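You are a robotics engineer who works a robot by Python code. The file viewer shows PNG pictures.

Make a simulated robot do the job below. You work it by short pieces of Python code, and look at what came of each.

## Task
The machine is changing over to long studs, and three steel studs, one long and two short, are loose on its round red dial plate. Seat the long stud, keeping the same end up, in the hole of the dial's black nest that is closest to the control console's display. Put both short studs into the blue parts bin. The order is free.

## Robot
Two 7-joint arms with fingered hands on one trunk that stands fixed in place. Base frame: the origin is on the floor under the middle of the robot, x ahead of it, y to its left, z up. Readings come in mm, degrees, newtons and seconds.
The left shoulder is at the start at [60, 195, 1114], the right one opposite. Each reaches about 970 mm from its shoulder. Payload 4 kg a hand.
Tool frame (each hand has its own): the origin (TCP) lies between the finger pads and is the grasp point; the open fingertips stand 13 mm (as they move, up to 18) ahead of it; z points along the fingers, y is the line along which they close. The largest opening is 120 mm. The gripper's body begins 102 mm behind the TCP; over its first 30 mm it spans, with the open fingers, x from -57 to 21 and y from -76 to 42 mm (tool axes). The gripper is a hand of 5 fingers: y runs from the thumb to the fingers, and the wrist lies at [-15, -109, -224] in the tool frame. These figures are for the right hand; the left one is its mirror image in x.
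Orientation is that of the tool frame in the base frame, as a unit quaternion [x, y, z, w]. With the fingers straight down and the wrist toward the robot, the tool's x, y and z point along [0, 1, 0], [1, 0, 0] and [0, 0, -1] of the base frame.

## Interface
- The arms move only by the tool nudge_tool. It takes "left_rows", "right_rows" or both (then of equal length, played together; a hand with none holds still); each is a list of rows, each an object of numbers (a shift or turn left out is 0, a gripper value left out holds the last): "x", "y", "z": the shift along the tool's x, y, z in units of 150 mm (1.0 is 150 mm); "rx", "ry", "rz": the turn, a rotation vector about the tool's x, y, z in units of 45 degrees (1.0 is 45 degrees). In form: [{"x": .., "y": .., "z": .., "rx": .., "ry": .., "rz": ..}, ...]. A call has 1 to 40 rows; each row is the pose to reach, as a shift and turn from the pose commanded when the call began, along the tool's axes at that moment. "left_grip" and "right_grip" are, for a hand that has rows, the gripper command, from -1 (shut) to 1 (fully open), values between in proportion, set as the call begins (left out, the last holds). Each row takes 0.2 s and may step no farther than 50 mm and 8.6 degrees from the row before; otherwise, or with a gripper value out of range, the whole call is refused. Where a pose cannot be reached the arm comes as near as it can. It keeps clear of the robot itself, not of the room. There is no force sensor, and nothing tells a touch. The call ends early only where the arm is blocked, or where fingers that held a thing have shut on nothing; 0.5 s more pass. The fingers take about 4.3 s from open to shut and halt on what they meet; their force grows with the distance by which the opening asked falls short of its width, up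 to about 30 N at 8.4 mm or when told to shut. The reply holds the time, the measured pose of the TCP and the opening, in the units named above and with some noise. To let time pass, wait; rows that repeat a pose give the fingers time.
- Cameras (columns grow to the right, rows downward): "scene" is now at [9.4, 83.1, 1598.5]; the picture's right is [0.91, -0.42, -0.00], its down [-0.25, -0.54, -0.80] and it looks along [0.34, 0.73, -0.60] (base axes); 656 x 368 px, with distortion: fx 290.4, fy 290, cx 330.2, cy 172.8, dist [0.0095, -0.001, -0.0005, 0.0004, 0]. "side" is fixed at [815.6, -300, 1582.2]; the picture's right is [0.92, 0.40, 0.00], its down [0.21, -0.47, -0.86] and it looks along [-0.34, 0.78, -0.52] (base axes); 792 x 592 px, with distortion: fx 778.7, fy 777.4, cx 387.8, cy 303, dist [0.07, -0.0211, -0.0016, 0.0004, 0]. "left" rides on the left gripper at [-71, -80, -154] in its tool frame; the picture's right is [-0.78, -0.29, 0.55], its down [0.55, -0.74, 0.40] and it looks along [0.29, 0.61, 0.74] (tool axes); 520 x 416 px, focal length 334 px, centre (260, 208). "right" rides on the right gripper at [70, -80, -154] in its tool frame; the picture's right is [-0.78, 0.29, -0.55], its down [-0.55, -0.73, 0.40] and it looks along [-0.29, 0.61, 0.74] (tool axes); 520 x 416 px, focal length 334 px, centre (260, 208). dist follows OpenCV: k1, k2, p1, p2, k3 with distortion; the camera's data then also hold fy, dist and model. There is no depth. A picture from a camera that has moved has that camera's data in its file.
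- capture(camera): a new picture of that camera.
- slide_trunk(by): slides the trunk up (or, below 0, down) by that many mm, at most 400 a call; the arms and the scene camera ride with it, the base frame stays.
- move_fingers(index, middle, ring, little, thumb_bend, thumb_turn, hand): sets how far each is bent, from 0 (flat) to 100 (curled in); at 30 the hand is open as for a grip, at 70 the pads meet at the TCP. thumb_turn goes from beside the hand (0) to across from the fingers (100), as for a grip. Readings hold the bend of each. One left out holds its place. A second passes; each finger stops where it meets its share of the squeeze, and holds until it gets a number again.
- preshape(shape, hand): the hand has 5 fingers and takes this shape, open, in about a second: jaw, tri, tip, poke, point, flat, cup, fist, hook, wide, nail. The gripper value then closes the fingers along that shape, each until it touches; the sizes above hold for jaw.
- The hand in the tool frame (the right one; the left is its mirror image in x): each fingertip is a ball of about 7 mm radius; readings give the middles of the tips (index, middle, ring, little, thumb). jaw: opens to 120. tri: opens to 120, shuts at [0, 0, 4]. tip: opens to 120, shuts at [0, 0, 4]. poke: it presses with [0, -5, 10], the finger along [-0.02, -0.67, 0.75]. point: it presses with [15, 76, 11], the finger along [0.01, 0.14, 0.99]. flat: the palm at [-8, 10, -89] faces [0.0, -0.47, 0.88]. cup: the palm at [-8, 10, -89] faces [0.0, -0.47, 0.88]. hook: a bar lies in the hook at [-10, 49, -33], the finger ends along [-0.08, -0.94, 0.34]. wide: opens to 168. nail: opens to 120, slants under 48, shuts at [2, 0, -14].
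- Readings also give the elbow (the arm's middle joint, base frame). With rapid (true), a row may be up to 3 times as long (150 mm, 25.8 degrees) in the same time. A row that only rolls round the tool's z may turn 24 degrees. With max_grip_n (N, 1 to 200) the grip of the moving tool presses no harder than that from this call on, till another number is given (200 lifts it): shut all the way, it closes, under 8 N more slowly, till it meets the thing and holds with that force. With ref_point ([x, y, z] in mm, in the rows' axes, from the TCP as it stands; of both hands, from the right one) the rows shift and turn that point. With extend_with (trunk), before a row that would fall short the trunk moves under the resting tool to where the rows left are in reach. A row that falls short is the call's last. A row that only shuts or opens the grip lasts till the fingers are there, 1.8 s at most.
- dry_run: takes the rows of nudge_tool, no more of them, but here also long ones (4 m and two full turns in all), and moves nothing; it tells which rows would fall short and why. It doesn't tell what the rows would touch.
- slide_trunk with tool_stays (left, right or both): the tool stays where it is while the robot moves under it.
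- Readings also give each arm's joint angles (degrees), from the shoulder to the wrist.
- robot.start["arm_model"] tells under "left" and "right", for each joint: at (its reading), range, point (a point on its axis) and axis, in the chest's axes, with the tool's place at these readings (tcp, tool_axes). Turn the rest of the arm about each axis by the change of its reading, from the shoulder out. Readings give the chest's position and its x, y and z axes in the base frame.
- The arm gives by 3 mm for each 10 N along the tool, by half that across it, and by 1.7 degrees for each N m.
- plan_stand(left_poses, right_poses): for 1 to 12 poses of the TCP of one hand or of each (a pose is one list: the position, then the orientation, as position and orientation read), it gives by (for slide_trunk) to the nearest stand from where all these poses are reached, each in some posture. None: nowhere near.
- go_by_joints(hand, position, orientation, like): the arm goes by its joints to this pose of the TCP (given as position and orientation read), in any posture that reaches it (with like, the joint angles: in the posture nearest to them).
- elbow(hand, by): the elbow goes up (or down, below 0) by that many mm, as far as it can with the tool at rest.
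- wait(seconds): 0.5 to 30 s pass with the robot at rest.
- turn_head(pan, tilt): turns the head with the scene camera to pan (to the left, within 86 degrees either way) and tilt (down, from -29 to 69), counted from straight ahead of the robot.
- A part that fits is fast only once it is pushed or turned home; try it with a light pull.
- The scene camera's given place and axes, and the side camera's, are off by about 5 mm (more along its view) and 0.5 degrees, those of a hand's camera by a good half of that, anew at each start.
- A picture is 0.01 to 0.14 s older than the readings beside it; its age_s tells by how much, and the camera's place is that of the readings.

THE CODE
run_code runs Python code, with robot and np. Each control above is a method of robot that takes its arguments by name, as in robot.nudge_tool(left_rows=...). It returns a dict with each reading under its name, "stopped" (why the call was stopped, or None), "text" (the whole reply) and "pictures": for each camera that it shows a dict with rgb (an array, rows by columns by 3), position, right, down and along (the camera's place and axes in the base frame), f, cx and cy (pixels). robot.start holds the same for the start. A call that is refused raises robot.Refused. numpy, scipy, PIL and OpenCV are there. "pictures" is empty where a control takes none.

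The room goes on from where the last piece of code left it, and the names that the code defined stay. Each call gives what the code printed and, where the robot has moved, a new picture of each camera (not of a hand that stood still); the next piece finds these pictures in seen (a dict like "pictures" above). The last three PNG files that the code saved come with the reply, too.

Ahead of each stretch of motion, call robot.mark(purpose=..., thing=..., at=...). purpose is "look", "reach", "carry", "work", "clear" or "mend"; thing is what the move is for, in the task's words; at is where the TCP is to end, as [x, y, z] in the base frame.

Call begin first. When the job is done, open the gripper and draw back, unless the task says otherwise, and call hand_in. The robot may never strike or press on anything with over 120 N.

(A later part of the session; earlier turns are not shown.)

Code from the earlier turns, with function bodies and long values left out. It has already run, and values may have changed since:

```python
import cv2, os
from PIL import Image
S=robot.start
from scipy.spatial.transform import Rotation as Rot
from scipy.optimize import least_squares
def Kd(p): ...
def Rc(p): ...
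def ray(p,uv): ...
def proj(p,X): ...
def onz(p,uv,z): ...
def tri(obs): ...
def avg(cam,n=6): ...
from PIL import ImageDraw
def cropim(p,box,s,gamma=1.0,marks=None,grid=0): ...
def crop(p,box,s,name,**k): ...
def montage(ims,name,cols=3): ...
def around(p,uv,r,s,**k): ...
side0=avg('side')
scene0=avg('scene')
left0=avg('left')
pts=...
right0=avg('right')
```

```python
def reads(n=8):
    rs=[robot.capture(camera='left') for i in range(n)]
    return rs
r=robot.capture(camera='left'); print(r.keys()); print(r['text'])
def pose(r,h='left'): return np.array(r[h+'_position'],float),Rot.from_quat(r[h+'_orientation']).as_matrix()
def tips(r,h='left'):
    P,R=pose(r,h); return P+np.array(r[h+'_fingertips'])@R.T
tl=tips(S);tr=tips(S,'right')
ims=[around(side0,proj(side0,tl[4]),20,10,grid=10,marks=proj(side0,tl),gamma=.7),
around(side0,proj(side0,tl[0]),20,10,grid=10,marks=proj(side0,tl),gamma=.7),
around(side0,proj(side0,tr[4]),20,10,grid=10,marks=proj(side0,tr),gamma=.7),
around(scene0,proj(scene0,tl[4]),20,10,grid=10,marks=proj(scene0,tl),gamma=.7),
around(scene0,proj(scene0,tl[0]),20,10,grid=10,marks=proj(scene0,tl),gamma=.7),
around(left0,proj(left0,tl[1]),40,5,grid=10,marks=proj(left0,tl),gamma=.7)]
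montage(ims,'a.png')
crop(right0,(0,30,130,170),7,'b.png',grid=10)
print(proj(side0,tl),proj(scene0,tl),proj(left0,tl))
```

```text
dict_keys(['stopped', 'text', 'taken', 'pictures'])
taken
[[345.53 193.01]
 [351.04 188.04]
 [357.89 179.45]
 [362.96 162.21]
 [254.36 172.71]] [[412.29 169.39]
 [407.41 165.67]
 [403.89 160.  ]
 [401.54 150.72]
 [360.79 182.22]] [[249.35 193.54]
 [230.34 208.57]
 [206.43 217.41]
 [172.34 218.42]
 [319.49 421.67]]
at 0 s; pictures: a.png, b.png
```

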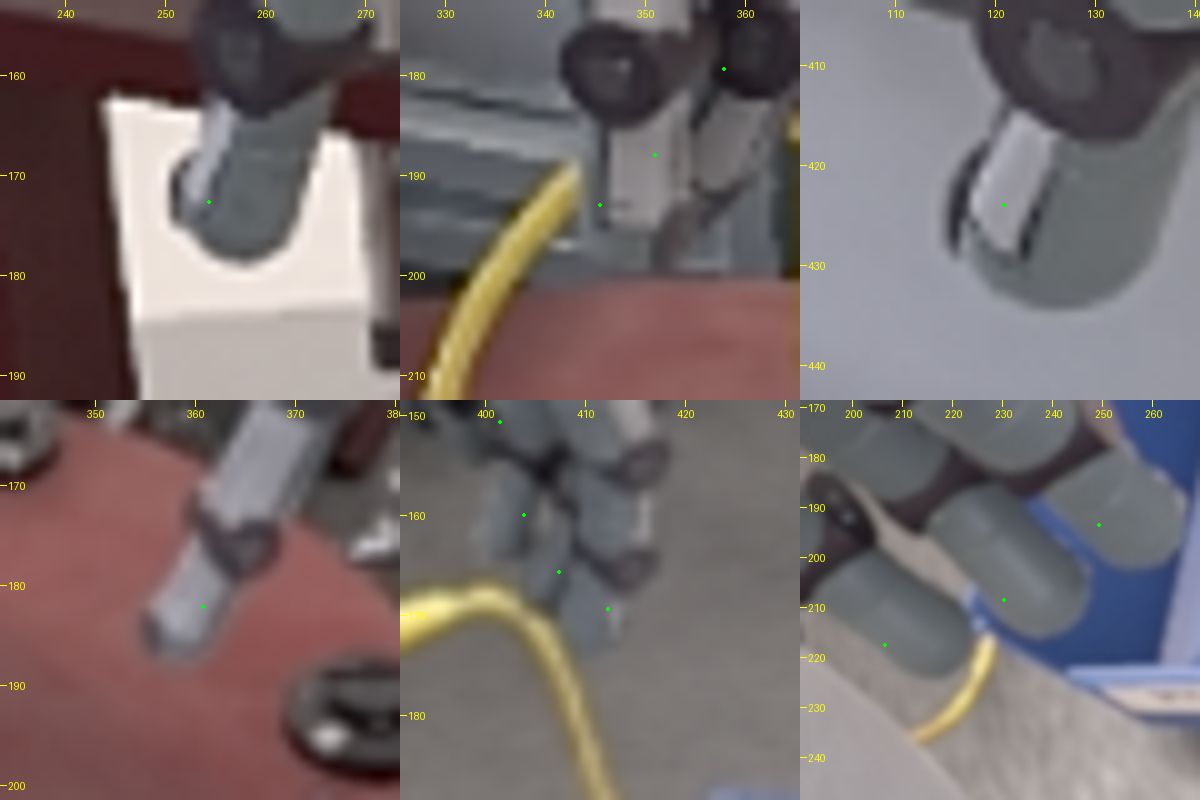

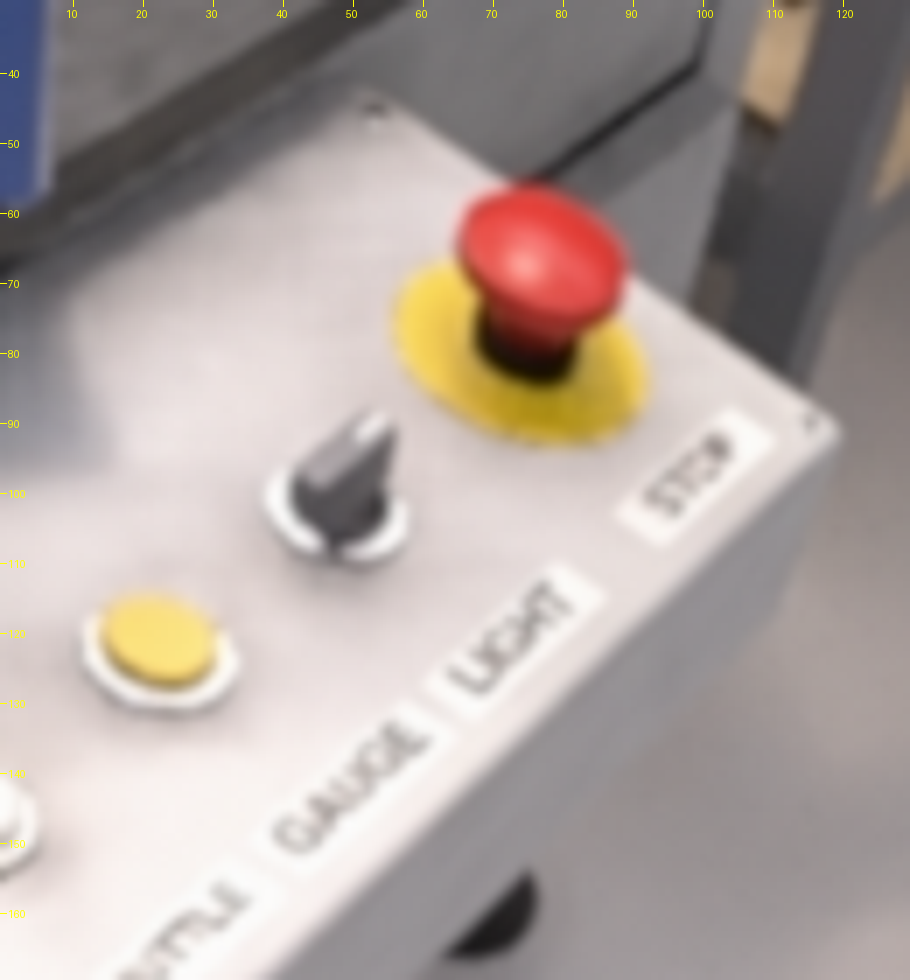

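```python
PIC={'side0':(side0,'side'),'scene0':(scene0,'scene'),'left0':(left0,'left'),'right0':(right0,'right')}
OBS={} # name -> list of (pic,uv,sigma)
def add(n,pic,uv,s=.5): OBS.setdefault(n,[]); OBS[n]=[o for o in OBS[n] if o[0]!=pic]+[(pic,np.array(uv,float),s)]
for n,a,b,c,d in [
('dTL',(301,497.8),(399.3,316.8),(481.5,295),None),
('dTR',(413.3,536.3),(445.5,292.7),(414.6,209),None),
('dBR',(396.5,569.3),(460.2,309.6),(445,190.5),None),
('dBL',(279.7,527.8),(412.6,336.3),None,None),
('green',(438.2,559.2),(464.4,293.3),(413.8,181),None),
('blue',(262.5,499.5),(392,332),None,None),
('yellow',None,(492.7,278.2),(380.3,140.2),(22.5,120.2)),
('estop',None,(524.3,256.7),(345,97.7),(77.3,65.6)),
('ccorner',None,(547.5,274.3),(365.5,79.7),(119.7,90.8)),
('washer',(478.7,470.7),(432.7,251.6),(338,217.3),None),
('sc1',(305.5,254.25),(293.3,210.5),None,None),
('sc2',(318.5,277.75),(318.5,217.5),None,None),
('sc3',(370.5,282.25),(339.8,205.5),(253.5,404.2),None),
('sc4',(401.75,263),(334.5,189.7),(203.8,409.2),None),
('hole',(317.2,311.7),(356.3,233.6),(350.5,376.8),None),
('Lbase',(403.4,310.3),(371.8,209.3),(270.3,323.2),None),
('Lhead',(403.8,295.5),(372.3,203.2),None,None),
('S1head',(242.8,225),(246.3,215),None,None),
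('S1base',(243.7,234.7),(247.1,220.2),None,None),
('S2head',(283.1,224.3),(264.8,202.2),None,None),
('S2base',(283.5,233.7),(265.2,207.1),None,None),
('binNL',(488,379),(426.5,215.5),None,None),
('binFL',(565,348.5),(424,188),None,None),
('binFR',(693.5,436),(489.5,194),(249,114.5),None),
('binNR',(609,479),(504,224),(308,100.5),None),
]:
    for pic,uv in zip(['side0','scene0','left0','right0'],[a,b,c,d]):
        if uv is not None: add(n,pic,uv,1.0 if n.startswith('bin') else .5)
KNOWN=[('side0',tl[4],(257.8,173.3),1.5),('side0',tr[4],(126.5,424.5),2.5),('scene0',tl[4],(358.6,183.5),1.0),('scene0',tl[0],(410,171),1.0)]
def corr(p,d):
    q=dict(p); R=Rc(p); q['position']=np.array(p['position'],float)+R.T@d[:3]
    R2=Rot.from_rotvec(np.radians(d[3:6])).as_matrix().T@R
    q['right'],q['down'],q['along']=R2; return q
def fproj(p,X):
    c=(np.atleast_2d(X)-p['position'])@np.array([p['right'],p['down'],p['along']]).T
    x=c[:,0]/c[:,2];y=c[:,1]/c[:,2]
    if 'dist' in p:
        k1,k2,p1,p2,k3=p['dist'];r2=x*x+y*y;g=1+k1*r2+k2*r2*r2
        x,y=x*g+2*p1*x*y+p2*(r2+2*x*x),y*g+p1*(r2+2*y*y)+2*p2*x*y
    return np.stack([p['f']*x+p['cx'],p.get('fy',p['f'])*y+p['cy']],1).squeeze()
CAMS=['side','scene','left','right']
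SIG={'side':[4,4,7,.4,.4,.4],'scene':[4,4,7,.4,.4,.4],'left':[2.2,2.2,4,.25,.25,.25],'right':[2.2,2.2,4,.25,.25,.25]}
EXTRA=[]
def BA(verbose=True):
    global D,X3,CP,BAres
    names=[n for n in OBS if len(OBS[n])>=2]
    mov=[k for k in PIC if PIC[k][1]!='side']
    x0=np.concatenate([np.zeros(24+6*len(mov))]+[tri([(PIC[o[0]][0],o[1]) for o in OBS[n]])[0] for n in names])
    def unpack(x):
        D={c:x[6*i:6*i+6] for i,c in enumerate(CAMS)}
        E={k:x[24+6*i:30+6*i] for i,k in enumerate(mov)}
        o=24+6*len(mov); X={n:x[o+3*i:o+3*i+3] for i,n in enumerate(names)}
        CP={k:corr(p,D[c]+E.get(k,0)) for k,(p,c) in PIC.items()}
        return D,E,X,CP
    def res(x):
        D,E,X,CP=unpack(x); r=[]
        for n in names:
            for pic,uv,s in OBS[n]: r.append((fproj(CP[pic],X[n])-uv)/s)
        for pic,Xk,uv,s in KNOWN: r.append((fproj(CP[pic],Xk)-uv)/s)
        for c in CAMS: r.append(D[c]/SIG[c])
        for k in mov: r.append(E[k]/np.array([.3,.3,.3,.06,.06,.06]))
        for grp,s in [(['Lbase','S1base','S2base'],.4),([n for n in names if n.startswith('sc')],.3),(['S1head','S2head'],.3)]:
            z=np.array([X[n][2] for n in grp]); r.append((z-z.mean())/s)
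        r.append([(X['sc3'][2]-X['Lbase'][2])/1.0])
        for a in ['L','S1','S2']: r.append((X[a+'head']-X[a+'base'])[:2]/.2)
        for f in EXTRA: r.append(np.atleast_1d(f(X)))
        return np.concatenate(r)
    sol=least_squares(res,x0,loss='soft_l1',f_scale=2.); BAres=sol
    D,E,X3,CP=unpack(sol.x)
    C=np.linalg.inv(sol.jac.T@sol.jac); sd=np.sqrt(np.diag(C)); o=24+6*len(mov)
    if verbose:
        for i,c in enumerate(CAMS): print(c,D[c],'+-',sd[6*i:6*i+6])
        for i,n in enumerate(names):
            if verbose is True or n in verbose: print(n,X3[n],'+-',sd[o+3*i:o+3*i+3],[round(float(np.linalg.norm(fproj(CP[p],X3[n])-uv)),1) for p,uv,s in OBS[n]])
        print('known',[ (pic,(fproj(CP[pic],Xk)-uv).round(1).tolist()) for pic,Xk,uv,s in KNOWN]); print('cost',sol.cost)
BA()
crop(scene0,(0,0,330,368),3,'a.png',grid=20,gamma=.7)
crop(side0,(0,0,480,450),2,'b.png',grid=20,gamma=.7)
crop(scene0,(326,0,656,368),3,'c.png',grid=20,gamma=.8)
```

```text
side [-0.36 -3.1  -2.11 -0.22 -0.23 -0.05] +- [2.88 2.64 4.43 0.16 0.17 0.17]
scene [0.9  0.84 6.62 0.44 0.47 0.24] +- [2.59 2.84 3.57 0.22 0.22 0.16]
left [-1.51  0.12 -5.26 -0.09 -0.14 -0.  ] +- [1.71 1.71 1.96 0.19 0.18 0.17]
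right [-0.17  1.45  0.79 -0.15  0.02 -0.15] +- [2.03 2.04 3.36 0.21 0.2  0.23]
dTL [376.47 387.42 769.  ] +- [1.69 2.05 3.31] [0.3, 0.1, 0.2]
dTR [549.52 387.36 768.24] +- [1.98 2.14 3.44] [0.1, 0.1, 0.1]
dBR [550.12 328.73 767.83] +- [1.98 2.04 3.41] [0.2, 0.1, 0.2]
dBL [376.92 328.24 768.26] +- [1.8  2.15 3.39] [0.0, 0.0]
green [595.32 359.19 775.15] +- [2.11 2.12 3.44] [0.1, 0.2, 0.2]
blue [330.89 359.59 773.54] +- [1.8  2.21 3.37] [0.1, 0.1]
yellow [716.74 358.78 776.14] +- [3.48 2.28 4.69] [0.2, 0.1, 0.1]
estop [853.29 361.91 803.25] +- [4.68 2.48 4.89] [0.1, 0.3, 0.2]
ccorner [899.5  296.54 764.3 ] +- [5.33 2.45 5.56] [0.1, 0.3, 0.2]
washer [600.22 509.11 800.45] +- [2.15 2.49 3.43] [0.0, 0.4, 0.3]
sc1 [198.21 745.21 950.99] +- [2.08 3.59 2.81] [0.1, 0.1]
sc2 [257.92 681.19 950.97] +- [1.85 3.19 2.8 ] [0.1, 0.2]
sc3 [343.03 701.63 950.95] +- [1.63 3.06 2.79] [0.1, 0.2, 0.1]
sc4 [364.55 782.98 950.98] +- [1.76 3.61 2.81] [0.1, 0.4, 0.2]
hole [321.78 559.68 970.16] +- [1.46 2.22 2.45] [0.2, 0.1, 0.1]
Lbase [426.11 642.73 950.76] +- [1.61 2.67 2.77] [0.2, 0.3, 0.5]
Lhead [426.13 642.74 977.61] +- [1.61 2.67 2.59] [0.3, 0.1]
S1head [ 57.69 767.68 970.37] +- [2.52 3.88 2.93] [0.2, 0.1]
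S1base [ 57.67 767.67 950.71] +- [2.53 3.88 2.85] [0.0, 0.5]
S2head [122.78 799.9  970.37] +- [2.3  3.97 2.93] [0.1, 0.4]
S2base [122.75 799.89 950.81] +- [2.31 3.97 2.85] [0.3, 0.2]
binNL [588.84 563.99 922.55] +- [2.39 4.08 3.91] [0.2, 0.4]
binFL [671.62 675.37 927.14] +- [2.74 5.14 4.31] [0.1, 0.3]
binFR [861.12 549.08 926.01] +- [3.35 3.31 3.44] [0.1, 1.0, 0.6]
binNR [778.96 430.18 925.26] +- [2.86 2.61 3.14] [0.3, 0.6, 0.5]
known [('side0', [0.4, -1.1]), ('side0', [-0.7, -0.7]), ('scene0', [-0.3, 0.6]), ('scene0', [0.1, -0.1])]
cost 11.0344311410644
at 0 s; pictures: a.png, b.png, c.png
```

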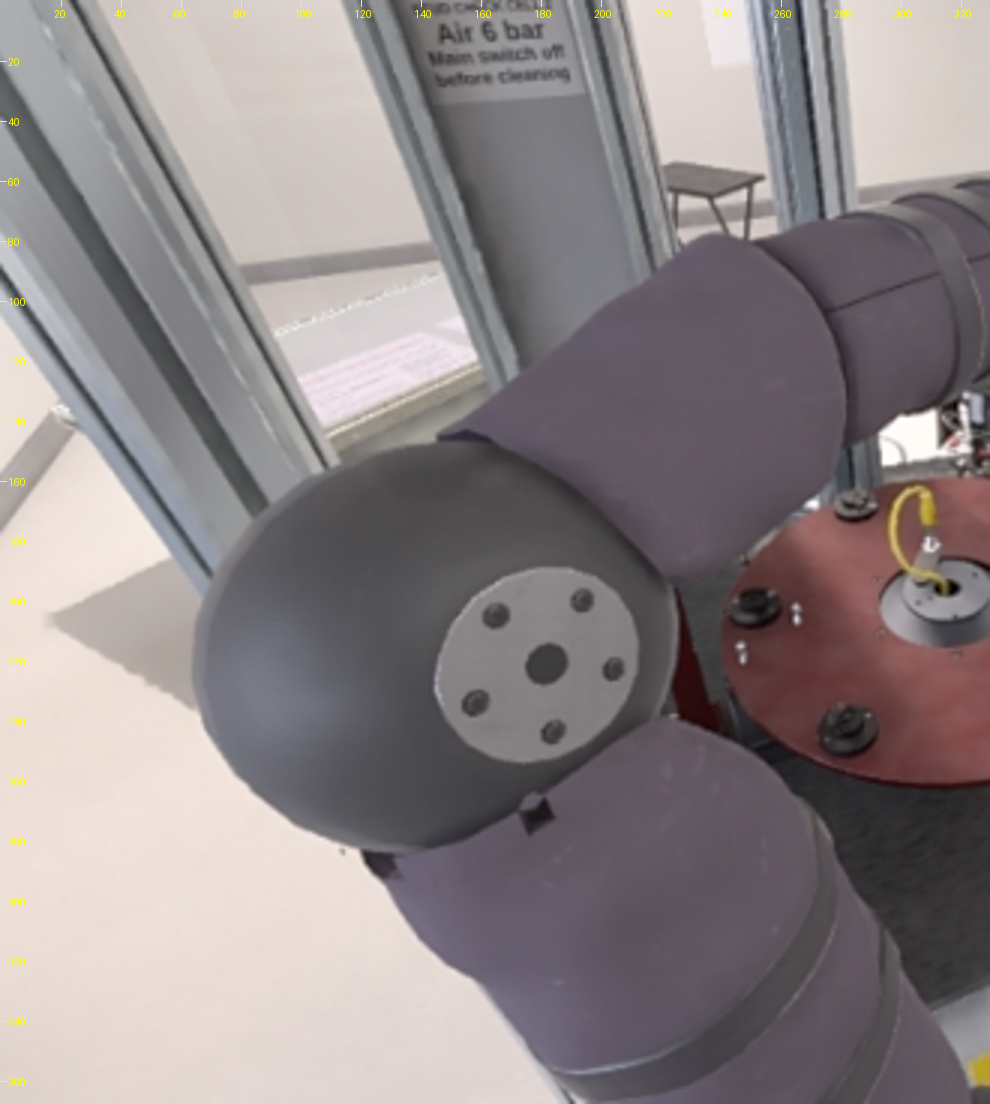

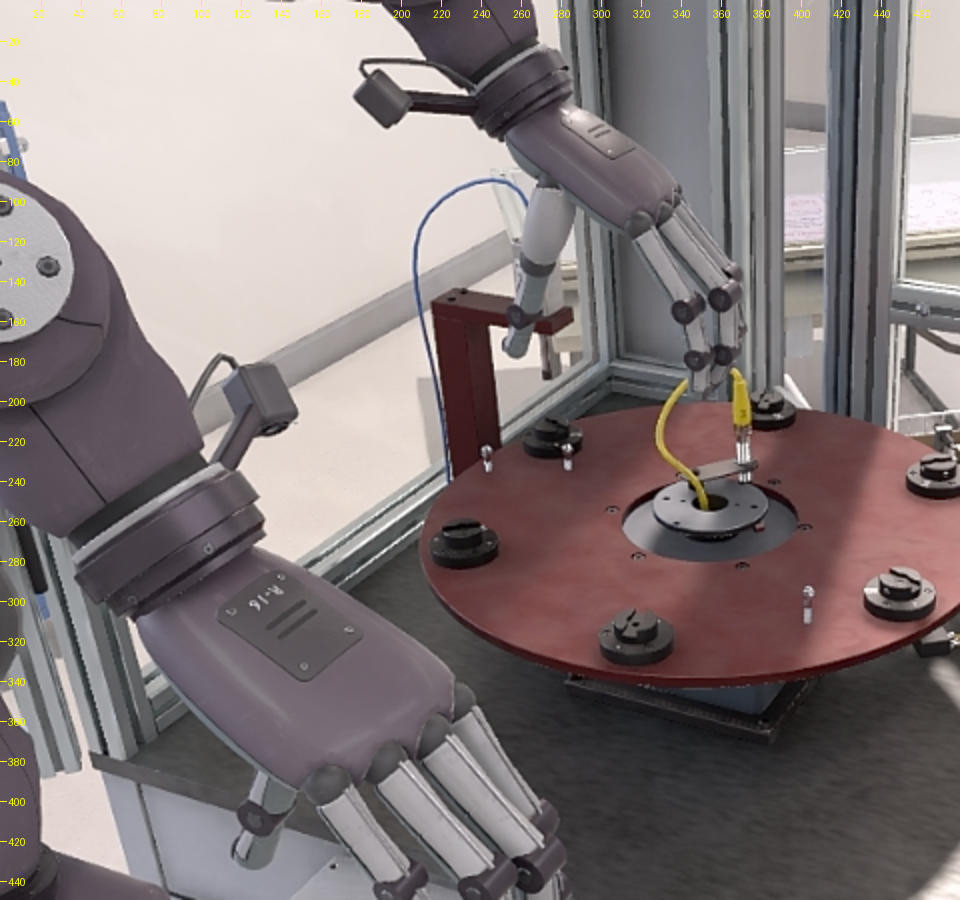

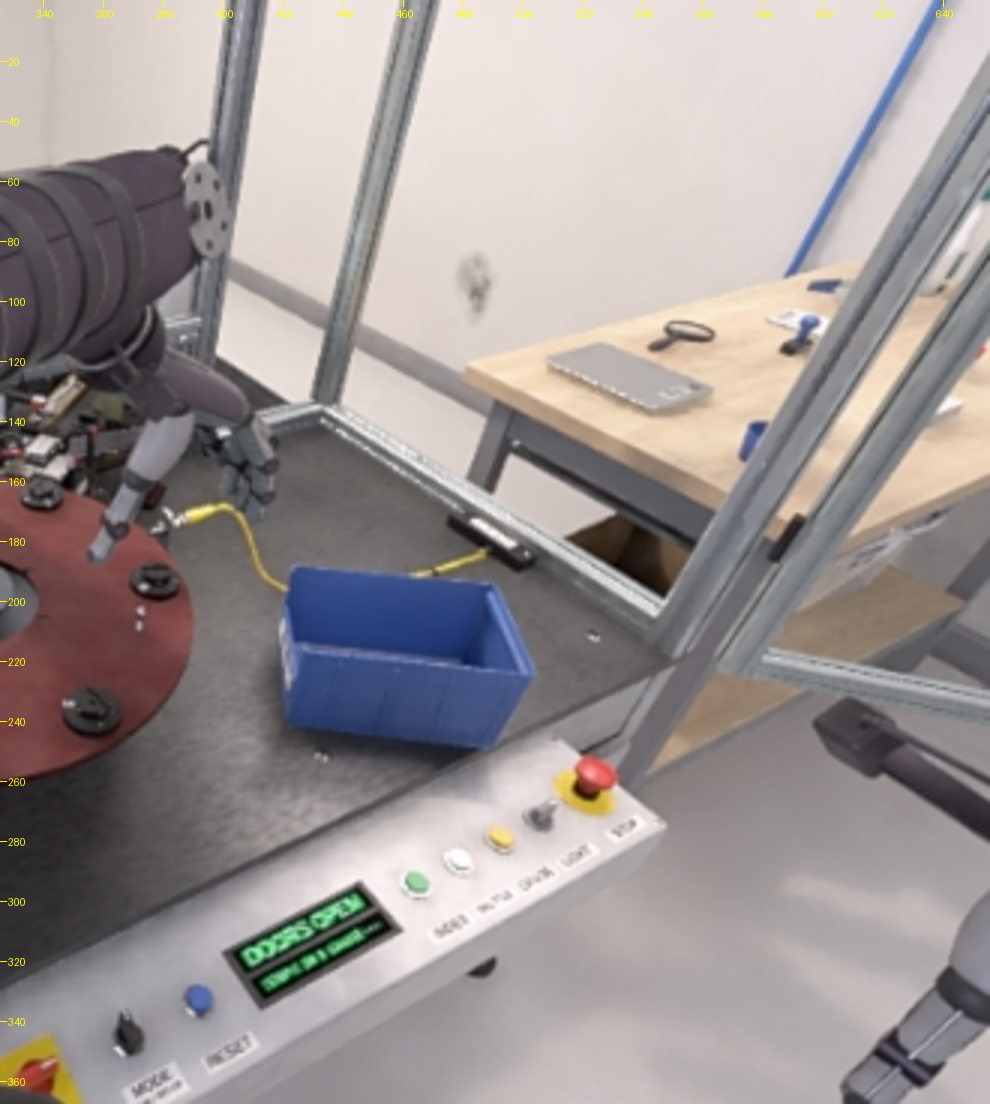

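```python
sd=CP['side0'];sc=CP['scene0']
for n,uv,z in [('tablecornerL',(44,376),800),('post base',(62,380),800),('post base R',(78,371),800),('rail',(208,277),800),('back corner',(305,197),800),('nest1',(276,212),972),('nest6',(230.5,264),973),('nest4',(449.5,288.5),973),('nest2',(383,200),973),('sensor stand',(511,359),803)]:
    print(n,onz(sd,uv,z))
n1=onz(sd,(276,212),972); C=np.array([281,764.])
u=(n1[:2]-C)/np.linalg.norm(n1[:2]-C); nrm=np.array([-u[1],u[0],0]); print(u,nrm)
def onplane(p,uv,P0,n):
    o,v=ray(p,uv); return o+v*np.dot(P0-o,n)/np.dot(v,n)
for n,uv in [('probe tip',(273,189)),('cyl top',(256,85)),('post top mid',(228,148)),('hose top',(245,89)),('hose out',(207,125))]:
    print(n,onplane(sd,uv,n1,nrm))
for off in (15,20,25):
  for n,uv in [('arm near top end',(275,159.5)),('arm near bottom end',(275,166)),('post near top outer',(215.5,150)),('post inner',(232,160))]:
    print(off,n,onplane(sd,uv,n1+nrm*off,nrm))
  print('far',onplane(sd,(285.5,152.5),n1-nrm*off,nrm))
print('cable top',tri([(sd,(358,181)),(sc,(304,162))]),tri([(sd,(371,200)),(sc,(309,170))]),tri([(sd,(329,215)),(sc,(297,176))]))
print('sensor',tri([(sd,(547,291)),(sc,(392,171))]))
print('right post',onz(sc,(552,218),800),onz(sc,(540,212),800))
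crop(side0,(195,70,315,250),6,'a.png',grid=10,gamma=.7)
```

```text
tablecornerL [-134.23  436.14  800.  ]
post base [-99.18 439.24 800.  ]
post base R [-93.14 469.09 800.  ]
rail [-82.49 826.03 800.  ]
back corner [ -97.89 1262.34  800.  ]
nest1 [ 86.06 837.5  972.  ]
nest6 [123.48 629.32 973.  ]
nest4 [480.62 698.35 973.  ]
nest2 [247.7  966.25 973.  ]
sensor stand [566.96 790.1  803.  ]
[-0.94  0.35] [-0.35 -0.94  0.  ]
probe tip [  83.16  838.59 1017.22]
cyl top [  62.22  846.49 1202.84]
post top mid [ -38.8   884.57 1061.98]
hose top [  30.9   858.29 1189.12]
hose out [ -96.91  906.48 1091.98]
15 arm near top end [ 109.17  812.75 1087.26]
15 arm near bottom end [ 107.69  813.31 1074.81]
15 post near top outer [ -63.06  877.69 1056.62]
15 post inner [ -14.93  859.54 1050.5 ]
far [ 112.78  843.45 1090.19]
20 arm near top end [ 113.63  805.73 1090.41]
20 arm near bottom end [ 112.15  806.28 1078.03]
20 post near top outer [ -57.52  870.25 1059.96]
20 post inner [  -9.69  852.22 1053.87]
far [ 108.51  850.41 1087.18]
25 arm near top end [ 118.08  798.71 1093.56]
25 arm near bottom end [ 116.62  799.26 1081.26]
25 post near top outer [ -51.97  862.82 1063.3 ]
25 post inner [  -4.45  844.9  1057.25]
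far [ 104.24  857.36 1084.17]
cable top (array([ 269.31,  815.1 , 1073.44]), [0.5245206259746678, 0.524520625974841]) (array([ 287.94,  822.67, 1035.45]), [2.845947256468471, 2.8459472564684387]) (array([ 232.86,  788.14, 1029.32]), [15.104343219238647, 15.104343219239006])
sensor (array([612.88, 793.8 , 946.84]), [1.1326398648111151, 1.1326398648110036])
right post [1115.87  437.82  800.  ] [1106.23  478.51  800.  ]
at 0 s; pictures: a.png
```

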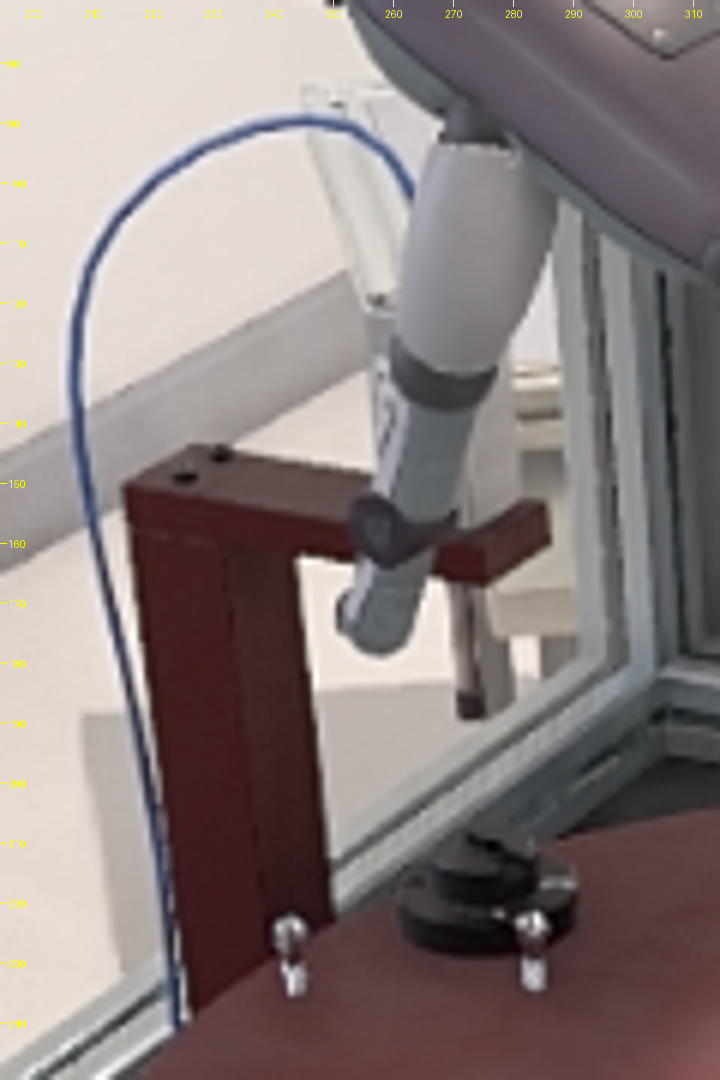

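```python
for n,uv,y in [('near top end',(275,159.5),816),('near bottom end',(275,166),816),('near top outer',(215,150),816),('post near inner',(232,160),816),('far top end',(285.5,152.5),860),('far top outer',(226.5,143.5),860),('post far inner',(244,162),860),('hose in',(263,102),838),('hose top',(245,89),838),('hose out',(207,125),838)]:
    print(n,onplane(sd,uv,np.array([0,y,0]),np.array([0,1.,0])))
AM=S['arm_model']['left']
def fk(q,r=S):
    q=np.radians(np.array(q)-AM['at']); R=np.eye(3);t=np.zeros(3);pts=[];axs=[]
    for i in range(7):
        p=R@np.array(AM['point'][i])+t;a=R@np.array(AM['axis'][i]);a/=np.linalg.norm(a);pts.append(p);axs.append(a)
        Q=Rot.from_rotvec(a*q[i]).as_matrix(); R=Q@R; t=Q@(t-p)+p
    Cp=np.array(r['chest position']);Ca=np.array(r['chest axes']).T
    return Ca@(R@np.array(AM['tcp'])+t)+Cp, Ca@R@np.array(AM['tool_axes']).T, np.array(pts)@Ca.T+Cp, np.array(axs)@Ca.T
def ik(q,P,R,r=S,n=30):
    q=np.array(q,float)
    for i in range(n):
        p,Rr,pts,axs=fk(q,r); e=np.r_[(P-p)/300,Rot.from_matrix(R@Rr.T).as_rotvec()]
        if np.linalg.norm(e)<1e-4: break
        J=np.vstack([np.cross(axs,p-pts).T/300,axs.T]); dq=J.T@np.linalg.solve(J@J.T+1e-4*np.eye(6),e)
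        q+=np.degrees(dq*min(1,.2/np.abs(dq).max()))
    return q
def ori(psi,side=0,back=0):
    # psi: heading of tool y; side: hand leans to its index side; back: hand leans to its thumb side
    c,s=np.cos(np.radians(psi)),np.sin(np.radians(psi))
    R=np.array([[-s,c,0],[c,s,0],[0,0,-1.]]).T
    return R@Rot.from_rotvec([-np.radians(back),0,0]).as_matrix()@Rot.from_rotvec([0,np.radians(side),0]).as_matrix()
print(ori(0,30,0)[:,2],ori(0,0,30)[:,2])
def interp(P0,R0,P1,R1,t): return P0+(P1-P0)*t, R0@Rot.from_rotvec(Rot.from_matrix(R0.T@R1).as_rotvec()*t).as_matrix()
def row(P0,R0,P,R):
    d=R0.T@(P-P0)/150; w=np.degrees(Rot.from_matrix(R0.T@R).as_rotvec())/45
    return dict(zip(['x','y','z','rx','ry','rz'],[float(v) for v in np.r_[d,w]]))
P0,R0=pose(S); q0=S['left_joint angles']
print(fk(q0)[0],fk(q0)[2])
for nm,P in [('S1',X3['S1head']),('S2',X3['S2head']),('L',X3['Lhead']),('hole',X3['hole']+[0,0,30]),('bin',np.array([700,570,860.]))]:
  for o in ([(30,30,10),(60,20,20),(90,10,25),(90,25,15),(120,10,15)] if nm[0]=='S' else [(0,0,0),(30,0,0),(60,0,0)]):
    q=q0;R=ori(*o)
    for t in np.linspace(0,1,12): q=ik(q,*interp(P0,R0,P,R,t))
    pts=fk(q)[2]; print(nm,o,q.round(0),'elbow',pts[3].round(0),'wrist',pts[5].round(0))
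print(robot.dry_run(left_rows=[row(P0,R0,X3['S1head'],ori(90,25,15))]))
```

```text
near top end [ 107.11  816.   1085.81]
near bottom end [ 105.98  816.   1073.57]
near top outer [ -18.16  816.   1084.17]
post near inner [  16.24  816.   1070.6 ]
far top end [ 102.62  860.   1083.02]
far top outer [ -23.25  860.   1081.22]
post far inner [  11.1   860.   1050.52]
hose in [  78.76  838.   1177.84]
hose top [  44.64  838.   1196.07]
hose out [ -45.14  838.   1120.01]
[ 0.    0.5  -0.87] [ 0.5   0.   -0.87]
[ 345.39  499.3  1206.93] [[  60.48  136.84  956.72]
 [  60.5   193.8  1112.76]
 [  21.39  213.58 1208.94]
 [ -39.53  280.75 1441.38]
 [  55.58  347.3  1469.07]
 [ 236.51  514.12 1430.48]
 [ 278.73  514.11 1374.6 ]]
S1 (30, 30, 10) [ -6. -29. -82. 121.  -8.  -6. -70.] elbow [-102.  350. 1386.] wrist [ -16.  611. 1150.]
S1 (60, 20, 20) [ 24.  10. -66. 130. -19. -36.  -3.] elbow [ 115.  370. 1415.] wrist [  24.  584. 1136.]
S1 (90, 10, 25) [121.   5.  44. 121.  40. -34. -43.] elbow [  53.  372. 1419.] wrist [  82.  575. 1126.]
S1 (90, 25, 15) [188. -50.  92. 121.  -4. -12.  35.] elbow [ 324.  339. 1299.] wrist [ 139.  609. 1144.]
S1 (120, 10, 15) [189. -49.  93. 115. -12.   7.  69.] elbow [ 320.  346. 1300.] wrist [ 160.  639. 1158.]
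S2 (30, 30, 10) [-24. -21. -95. 114.  -1.  -8. -69.] elbow [ -43.  389. 1390.] wrist [  49.  643. 1150.]
S2 (60, 20, 20) [ 56.   8. -22. 119.   4. -26. -26.] elbow [  94.  383. 1411.] wrist [  89.  617. 1136.]
S2 (90, 10, 25) [192. -27. 110. 113.  37. -22. -15.] elbow [ 219.  365. 1379.] wrist [ 147.  607. 1126.]
S2 (90, 25, 15) [187. -56.  93. 114. -20.  -6.  57.] elbow [ 346.  331. 1272.] wrist [ 204.  641. 1144.]
S2 (120, 10, 15) [190. -47. 100. 108. -31.  16.  87.] elbow [ 311.  350. 1308.] wrist [ 225.  671. 1158.]
L (0, 0, 0) [ 28.  19. -30.  87.  41.  45. -82.] elbow [ 181.  385. 1386.] wrist [ 317.  658. 1201.]
L (30, 0, 0) [ 29.  11. -18. 104.   7.  16. -27.] elbow [ 147.  367. 1410.] wrist [ 325.  601. 1201.]
L (60, 0, 0) [ 57.   8.  12. 120. -93.  20.  94.] elbow [ 114.  377. 1411.] wrist [ 359.  556. 1201.]
hole (0, 0, 0) [ 10.  -6. -43. 115.  26.  35. -77.] elbow [  48.  338. 1436.] wrist [ 213.  575. 1224.]
hole (30, 0, 0) [ 40. -10.  -6. 130.  -6.  11. -17.] elbow [  37.  302. 1449.] wrist [ 220.  518. 1224.]
hole (60, 0, 0) [115. -24.  64. 139. -37.  -1.  51.] elbow [ 145.  213. 1456.] wrist [ 255.  473. 1224.]
bin (0, 0, 0) [ 26.  53.  -8.  53.  16.  33. -46.] elbow [ 332.  387. 1234.] wrist [ 591.  585. 1084.]
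bin (30, 0, 0) [ 15.  51. -18.  71. -21.  14.  21.] elbow [ 342.  346. 1266.] wrist [ 598.  529. 1084.]
bin (60, 0, 0) [ 23.  50.  -4.  77. -76.  33.  92.] elbow [ 330.  371. 1260.] wrist [ 633.  483. 1084.]
{'stopped': None, 'text': 'every row is in reach\nleft fingertips at the last pose, as now bent (base frame): [[60.0, 832.0, 981.0], [45.0, 830.0, 988.0], [32.0, 828.0, 1000.0], [26.0, 823.0, 1022.0], [56.0, 701.0, 952.0]]', 'every row is in reach': '', 'left fingertips at the last pose, as now bent (base frame)': [[60.0, 832.0, 981.0], [45.0, 830.0, 988.0], [32.0, 828.0, 1000.0], [26.0, 823.0, 1022.0], [56.0, 701.0, 952.0]], 'pictures': {}}
at 0 s; pictures: scene, side
```

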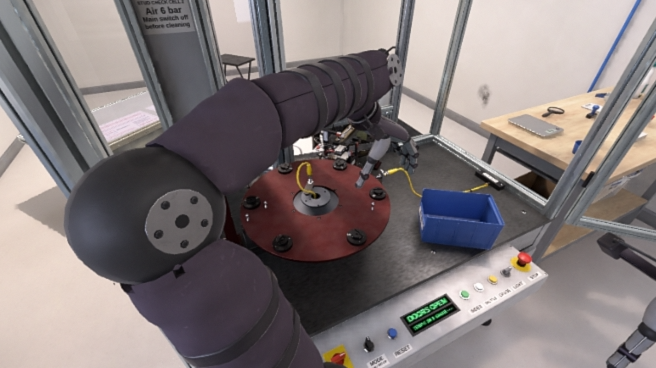

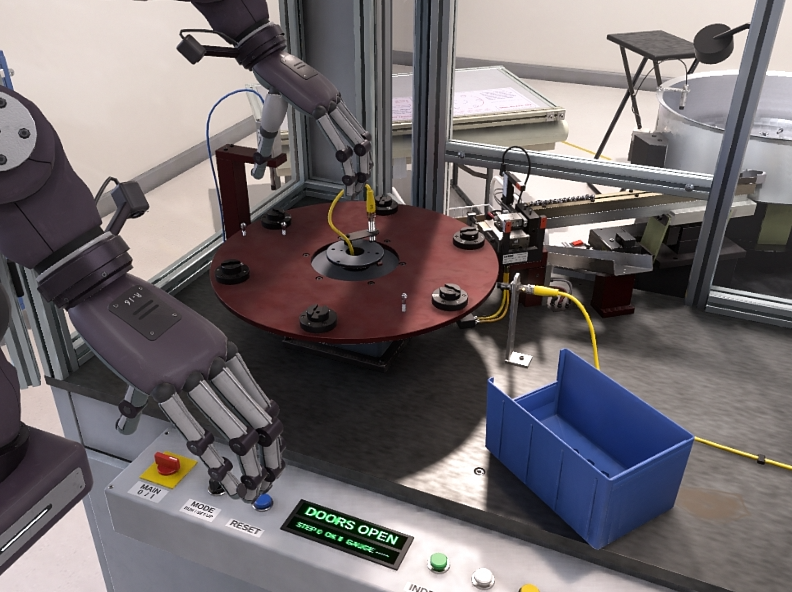

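```python
def intool(p,uv,x,r,h='left'):
    P,R=pose(r,h); return R.T@(onplane(p,uv,P+R[:,0]*x,R[:,0])-P)
for n,uv,x in [('iMCP',(318,111),-13),('iPIP',(343,153),-9),('iDIP',(349,178.5),-7),('mMCP',(331,106),10),('mPIP',(362,147),11),('mDIP',(362,176),11),('tIP',(260,158),0),('tMCP',(268,132),0),('tCMC',(275,92),0),('ttip',(257.8,173.3),0)]:
    print(n,intool(sd,uv,x,S))
def swivel(q,r):
    pts=fk(q,r)[2]; a=pts[5]-pts[1];a/=np.linalg.norm(a); e=pts[3]-pts[1]; e-=a*(e@a)
    up=np.array([0,0,1.])-a*a[2]; up/=np.linalg.norm(up); lf=np.cross(up,a)
    return np.degrees(np.arctan2(e@lf,e@up))
def iks(q,P,R,sw,r):
    def f(q):
        p,Rr,_,_=fk(q,r); return np.r_[(P-p)/5,np.degrees(Rot.from_matrix(R@Rr.T).as_rotvec()),swivel(q,r)-sw]
    rg=np.array(AM['range']); s=least_squares(f,np.clip(q,rg[:,0]+1,rg[:,1]-1),bounds=(rg[:,0],rg[:,1])); return s.x,s.cost
print('swivel now',swivel(q0,S))
for drop in (0,150):
  r=dict(S); r['chest position']=np.array(S['chest position'])-[0,0,drop]
  for nm,P,o in [('S1',X3['S1head'],(45,25,10)),('S1',X3['S1head'],(70,15,10)),('S2',X3['S2head'],(30,35,10)),('S2',X3['S2head'],(45,30,15)),('L',X3['Lhead'],(20,0,0)),('hole',X3['hole']+[0,0,30],(20,0,0)),('bin',np.array([700,570,860.]),(0,0,0)),('bin',np.array([700,570,860.]),(-30,0,0))]:
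    for sw in (0,25):
      q,c=iks(q0,P,ori(*o),sw,r); pts=fk(q,r)[2]; print(drop,nm,o,sw,q.round(0),round(c,2),'elbow',pts[3].round(0),'wrist',pts[5].round(0))
```

```text
iMCP [-13.    33.46 -94.48]
iPIP [ -9.    62.29 -46.28]
iDIP [ -7.    68.27 -14.11]
mMCP [ 10.    38.67 -94.51]
mPIP [ 11.    77.99 -49.34]
mDIP [ 11.   77.2 -12.1]
tIP [ -0.   -61.29 -17.78]
tMCP [  0.   -45.93 -54.02]
tCMC [   0.    -31.1  -105.41]
ttip [  0.   -66.86   3.81]
swivel now 29.428968047907663
0 S1 (45, 25, 10) 0 [ -32.   -4. -119.  126.  -33.  -22.  -16.] 0.0 elbow [  42.  361. 1424.] wrist [  14.  609. 1157.]
0 S1 (45, 25, 10) 25 [  -9.  -25.  -91.  109.   80.   -0. -145.] 0.05 elbow [ -80.  360. 1392.] wrist [  14.  608. 1156.]
0 S1 (70, 15, 10) 0 [115.   3.  32. 111.  45.  -4. -67.] 0.0 elbow [  56.  366. 1422.] wrist [  49.  616. 1168.]
0 S1 (70, 15, 10) 25 [  -9.  -21.  -99.  122. -164.   16.  122.] 0.0 elbow [ -66.  360. 1399.] wrist [  49.  617. 1168.]
0 S2 (30, 35, 10) 0 [ 99.   7.  18. 123. -31. -27. -29.] 0.0 elbow [  60.  385. 1411.] wrist [  59.  629. 1140.]
0 S2 (30, 35, 10) 25 [-24. -24. -92. 113.  22. -11. -98.] 0.0 elbow [ -59.  391. 1382.] wrist [  59.  629. 1140.]
0 S2 (45, 30, 15) 0 [ 89.   6.  12. 120.  -4. -25. -38.] 0.0 elbow [  70.  384. 1412.] wrist [  82.  619. 1137.]
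0 S2 (45, 30, 15) 25 [-26. -23. -93. 113.  35. -20. -96.] 0.0 elbow [ -50.  395. 1383.] wrist [  82.  619. 1137.]
0 L (20, 0, 0) 0 [ 22.  15. -31.  96.  32.  27. -58.] 0.0 elbow [ 166.  367. 1403.] wrist [ 319.  620. 1201.]
0 L (20, 0, 0) 25 [ -80.  -16. -119.  108.  -31.   18.   -7.] 0.0 elbow [  72.  422. 1384.] wrist [ 319.  620. 1201.]
0 hole (20, 0, 0) 0 [110. -11.  51. 118.  45.  29. -74.] 0.0 elbow [ 102.  287. 1452.] wrist [ 215.  537. 1224.]
0 hole (20, 0, 0) 25 [ -1. -17. -45. 130. -23.  15. -14.] 0.0 elbow [ -14.  339. 1427.] wrist [ 215.  537. 1224.]
0 bin (0, 0, 0) 0 [ 28.  53.  -5.  54.  13.  32. -44.] 0.0 elbow [ 328.  391. 1235.] wrist [ 591.  585. 1084.]
0 bin (0, 0, 0) 25 [ 43.  52.  25.  63. -28.  28. -21.] 0.0 elbow [ 290.  438. 1228.] wrist [ 591.  585. 1084.]
0 bin (-30, 0, 0) 0 [ 38.  66.  24.  26.  -6.  63. -67.] 0.0 elbow [ 335.  414. 1149.] wrist [ 613.  637. 1084.]
0 bin (-30, 0, 0) 25 [ 44.  66.  42.  32. -24.  60. -62.] 0.0 elbow [ 319.  433. 1150.] wrist [ 613.  637. 1084.]
150 S1 (45, 25, 10) 0 [ 80. -11.  -8. 105.  41.  21. -84.] 0.0 elbow [  50.  286. 1305.] wrist [  14.  609. 1157.]
150 S1 (45, 25, 10) 25 [ 28. -25. -48. 122. -65.   7.   8.] 0.0 elbow [ -67.  273. 1284.] wrist [  14.  609. 1157.]
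150 S1 (70, 15, 10) 0 [ 84. -12.   2. 115. -26.   9.   7.] 0.0 elbow [  58.  279. 1307.] wrist [  49.  616. 1168.]
150 S1 (70, 15, 10) 25 [ 26. -24. -49. 121. -86.  19.  52.] 0.0 elbow [ -58.  284. 1284.] wrist [  49.  616. 1168.]
150 S2 (30, 35, 10) 0 [  85.   -7.    0.  101.   57.   21. -111.] 0.0 elbow [  60.  310. 1298.] wrist [  59.  629. 1140.]
150 S2 (30, 35, 10) 25 [ 16. -22. -57. 119. -79.  -0.   9.] 1.92 elbow [ -54.  309. 1277.] wrist [  55.  636. 1149.]
150 S2 (45, 30, 15) 0 [ 88.  -8.   9. 104.  44.   7. -83.] 0.0 elbow [  66.  302. 1300.] wrist [  82.  619. 1137.]
150 S2 (45, 30, 15) 25 [  16.  -20.  -65.  115. -164.    4.  105.] 1.26 elbow [ -51.  313. 1277.] wrist [  89.  620. 1141.]
150 L (20, 0, 0) 0 [-21.   9. -71.  87.  20.  44. -42.] 0.0 elbow [ 138.  321. 1284.] wrist [ 319.  620. 1201.]
150 L (20, 0, 0) 25 [-53.  -9. -87.  95. -17.  39. -15.] 0.0 elbow [  58.  376. 1267.] wrist [ 319.  620. 1201.]
150 hole (20, 0, 0) 0 [ 86. -21.  30. 107.  29.  47. -52.] 0.0 elbow [  73.  221. 1316.] wrist [ 215.  537. 1224.]
150 hole (20, 0, 0) 25 [ 26. -22. -12. 114.  -8.  40. -22.] 0.0 elbow [ -29.  278. 1295.] wrist [ 215.  537. 1224.]
150 bin (0, 0, 0) 0 [ 23.  43.  -6.  51.   7.  46. -36.] 0.0 elbow [ 305.  374. 1145.] wrist [ 591.  585. 1084.]
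150 bin (0, 0, 0) 25 [ 39.  42.  26.  58. -25.  43. -20.] 0.0 elbow [ 272.  418. 1138.] wrist [ 591.  585. 1084.]
150 bin (-30, 0, 0) 0 [ 39.  62.  62.  21. -44.  78. -55.] 0.0 elbow [ 329.  409. 1045.] wrist [ 613.  637. 1084.]
150 bin (-30, 0, 0) 25 [ 41.  62.  67.  24. -48.  77. -53.] 0.0 elbow [ 322.  418. 1045.] wrist [ 613.  637. 1084.]
at 0 s; pictures: none, as the robot has not moved
```

```python
def handpts(w):
    h=w/2; caps=[]
    def ch(pts,rad,n):
        for a,b in zip(pts[:-1],pts[1:]):
            for t in np.linspace(0,1,5): caps.append((*(np.array(a)*(1-t)+np.array(b)*t),rad,n))
    ch([(-6,7+h,5),(-7,20+.8*h,-10)],7.5,0); ch([(-7,20+.8*h,-10),(-9,36+.45*h,-40),(-13,33,-94)],10,0)
    ch([(11,7+h,5),(11,26+.85*h,-6)],7.5,1); ch([(11,26+.85*h,-6),(11,48+.5*h,-38),(10,38,-94)],10,1)
    ch([(27,10,-25),(28,40,-32),(30,32,-96)],10,2); ch([(43,10,-35),(45,38,-45),(47,28,-100)],10,3)
    ch([(0,-8-h,4),(0,-14-.8*h,-17)],7.5,4); ch([(0,-14-.8*h,-17),(0,-21-.42*h,-54)],11,4); ch([(0,-21-.42*h,-54),(0,-31,-105)],17,4)
    for x in (-6,15,38): ch([(x,25,-102),(x,-45,-150)],19,5)
    ch([(15,-65,-168),(15,-109,-224)],48,6)
    ch([(-71,-80,-154),(-76,-92,-168)],24,7)
    return np.array(caps)
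def dbox(X,lo,hi): return np.linalg.norm(np.maximum(np.maximum(lo-X,X-hi),0),axis=1)
def dcyl(X,c,r,z0,z1):
    a=np.maximum(np.linalg.norm(X[:,:2]-c,axis=1)-r,0);b=np.maximum(np.maximum(z0-X[:,2],X[:,2]-z1),0);return np.hypot(a,b)
NESTS=[(86,837.5),(123.5,629),(322,560),(480,698),(248,966),(441,900)]
def obst(X):
    d={'garm':dbox(X,[-25,814,1072],[109,862,1087]),'gpost':dbox(X,[-25,814,800],[17,862,1080]),'gcyl':dbox(X,[66,820,1080],[104,856,1200]),'probe':dcyl(X,[85,838],5,1015,1080),
    'wall':dbox(X,[-200,435,0],[-88,1300,2200]),'cable':dbox(X,[235,745,950],[305,835,1078]),'hub':dcyl(X,[281,764],50,950,985),'dial':dcyl(X,[281,764],246,935,950)}
    d['nest']=np.min([np.minimum(dcyl(X,c,29,950,962),dcyl(X,c,17,950,974)) for c in NESTS],0)
    return d
def clear(P,R,w,ex=None):
    H=handpts(w);X=P+H[:,:3]@R.T; d=obst(X)
    if ex:
        for k,c in ex.items(): d[k]=dcyl(X,c[:2],4.5,950,c[2]+4.5)
    return {k:round(float((v-H[:,3]).min())) for k,v in d.items()}
for nm,P,ex in [('S1',X3['S1head'],{'S2':X3['S2head']}),('S2',X3['S2head'],{'S1':X3['S1head']})]:
    for o in [(0,30,0),(15,35,0),(30,20,5),(30,30,10),(30,40,10),(45,15,10),(45,30,20),(60,10,10),(60,15,15),(60,30,20),(60,35,25),(90,0,15),(90,15,15),(90,30,20),(90,20,30),(120,10,20)]:
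        R=ori(*o); print(nm,o,clear(P-R@[2.5,1.5,4.5],R,24,ex))
```

```text
S1 (0, 30, 0) {'garm': 38, 'gpost': 45, 'gcyl': 47, 'probe': 42, 'wall': -13, 'cable': 115, 'hub': 114, 'dial': 8, 'nest': 29, 'S2': 29}
S1 (15, 35, 0) {'garm': 36, 'gpost': 47, 'gcyl': 46, 'probe': 40, 'wall': 22, 'cable': 112, 'hub': 111, 'dial': 8, 'nest': 26, 'S2': 26}
S1 (30, 20, 5) {'garm': 15, 'gpost': 29, 'gcyl': 24, 'probe': 22, 'wall': 19, 'cable': 122, 'hub': 121, 'dial': 11, 'nest': 22, 'S2': 27}
S1 (30, 30, 10) {'garm': 28, 'gpost': 36, 'gcyl': 37, 'probe': 34, 'wall': 24, 'cable': 122, 'hub': 121, 'dial': 8, 'nest': 25, 'S2': 30}
S1 (30, 40, 10) {'garm': 36, 'gpost': 46, 'gcyl': 45, 'probe': 43, 'wall': 45, 'cable': 116, 'hub': 116, 'dial': 8, 'nest': 26, 'S2': 29}
S1 (45, 15, 10) {'garm': 13, 'gpost': 23, 'gcyl': 24, 'probe': 26, 'wall': 27, 'cable': 128, 'hub': 128, 'dial': 9, 'nest': 21, 'S2': 32}
S1 (45, 30, 20) {'garm': 31, 'gpost': 38, 'gcyl': 42, 'probe': 37, 'wall': 48, 'cable': 122, 'hub': 125, 'dial': 5, 'nest': 27, 'S2': 33}
S1 (60, 10, 10) {'garm': 12, 'gpost': 15, 'gcyl': 27, 'probe': 17, 'wall': 47, 'cable': 132, 'hub': 136, 'dial': 9, 'nest': 19, 'S2': 33}
S1 (60, 15, 15) {'garm': 20, 'gpost': 20, 'gcyl': 35, 'probe': 23, 'wall': 56, 'cable': 129, 'hub': 135, 'dial': 7, 'nest': 23, 'S2': 33}
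S1 (60, 30, 20) {'garm': 31, 'gpost': 37, 'gcyl': 43, 'probe': 31, 'wall': 100, 'cable': 111, 'hub': 124, 'dial': 5, 'nest': 24, 'S2': 32}
S1 (60, 35, 25) {'garm': 37, 'gpost': 44, 'gcyl': 48, 'probe': 35, 'wall': 111, 'cable': 108, 'hub': 122, 'dial': 3, 'nest': 21, 'S2': 32}
S1 (90, 0, 15) {'garm': 21, 'gpost': 14, 'gcyl': 32, 'probe': 31, 'wall': 85, 'cable': 120, 'hub': 156, 'dial': 8, 'nest': 23, 'S2': 44}
S1 (90, 15, 15) {'garm': 21, 'gpost': 19, 'gcyl': 29, 'probe': 24, 'wall': 107, 'cable': 88, 'hub': 118, 'dial': 7, 'nest': 21, 'S2': 40}
S1 (90, 30, 20) {'garm': 27, 'gpost': 33, 'gcyl': 37, 'probe': 23, 'wall': 120, 'cable': 71, 'hub': 75, 'dial': 5, 'nest': 21, 'S2': 36}
S1 (90, 20, 30) {'garm': 33, 'gpost': 33, 'gcyl': 43, 'probe': 36, 'wall': 111, 'cable': 98, 'hub': 100, 'dial': 2, 'nest': 24, 'S2': 42}
S1 (120, 10, 20) {'garm': 22, 'gpost': 18, 'gcyl': 30, 'probe': 31, 'wall': 99, 'cable': 22, 'hub': 77, 'dial': 6, 'nest': 25, 'S2': 54}
S2 (0, 30, 0) {'garm': 28, 'gpost': 60, 'gcyl': 36, 'probe': 37, 'wall': 52, 'cable': 50, 'hub': 54, 'dial': 8, 'nest': 8, 'S1': 31}
S2 (15, 35, 0) {'garm': 39, 'gpost': 81, 'gcyl': 47, 'probe': 35, 'wall': 87, 'cable': 47, 'hub': 53, 'dial': 8, 'nest': 13, 'S1': 32}
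S2 (30, 20, 5) {'garm': 8, 'gpost': 75, 'gcyl': 15, 'probe': 18, 'wall': 84, 'cable': 57, 'hub': 63, 'dial': 11, 'nest': 18, 'S1': 34}
S2 (30, 30, 10) {'garm': 20, 'gpost': 85, 'gcyl': 29, 'probe': 24, 'wall': 90, 'cable': 56, 'hub': 60, 'dial': 8, 'nest': 18, 'S1': 33}
S2 (30, 40, 10) {'garm': 32, 'gpost': 85, 'gcyl': 42, 'probe': 33, 'wall': 110, 'cable': 47, 'hub': 54, 'dial': 8, 'nest': 18, 'S1': 34}
S2 (45, 15, 10) {'garm': -6, 'gpost': 73, 'gcyl': 2, 'probe': 10, 'wall': 92, 'cable': 63, 'hub': 73, 'dial': 9, 'nest': 15, 'S1': 37}
S2 (45, 30, 20) {'garm': 12, 'gpost': 78, 'gcyl': 22, 'probe': 24, 'wall': 113, 'cable': 56, 'hub': 67, 'dial': 5, 'nest': 18, 'S1': 38}
S2 (60, 10, 10) {'garm': -16, 'gpost': 67, 'gcyl': -9, 'probe': 4, 'wall': 112, 'cable': 67, 'hub': 83, 'dial': 9, 'nest': 11, 'S1': 42}
S2 (60, 15, 15) {'garm': -7, 'gpost': 69, 'gcyl': 1, 'probe': 8, 'wall': 121, 'cable': 64, 'hub': 80, 'dial': 7, 'nest': 12, 'S1': 43}
S2 (60, 30, 20) {'garm': 12, 'gpost': 79, 'gcyl': 23, 'probe': 25, 'wall': 166, 'cable': 45, 'hub': 69, 'dial': 5, 'nest': 15, 'S1': 46}
S2 (60, 35, 25) {'garm': 18, 'gpost': 82, 'gcyl': 29, 'probe': 31, 'wall': 176, 'cable': 41, 'hub': 65, 'dial': 3, 'nest': 17, 'S1': 47}
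S2 (90, 0, 15) {'garm': -2, 'gpost': 52, 'gcyl': 6, 'probe': 1, 'wall': 150, 'cable': 55, 'hub': 94, 'dial': 8, 'nest': 6, 'S1': 40}
S2 (90, 15, 15) {'garm': 2, 'gpost': 67, 'gcyl': 9, 'probe': 5, 'wall': 172, 'cable': 35, 'hub': 78, 'dial': 7, 'nest': 8, 'S1': 51}
S2 (90, 30, 20) {'garm': 12, 'gpost': 83, 'gcyl': 23, 'probe': 21, 'wall': 185, 'cable': 17, 'hub': 34, 'dial': 5, 'nest': 12, 'S1': 57}
S2 (90, 20, 30) {'garm': 20, 'gpost': 74, 'gcyl': 30, 'probe': 22, 'wall': 176, 'cable': 42, 'hub': 50, 'dial': 2, 'nest': 13, 'S1': 48}
S2 (120, 10, 20) {'garm': 8, 'gpost': 62, 'gcyl': 17, 'probe': 7, 'wall': 164, 'cable': -20, 'hub': 63, 'dial': 6, 'nest': 9, 'S1': 46}
at 0 s; pictures: none, as the robot has not moved
```

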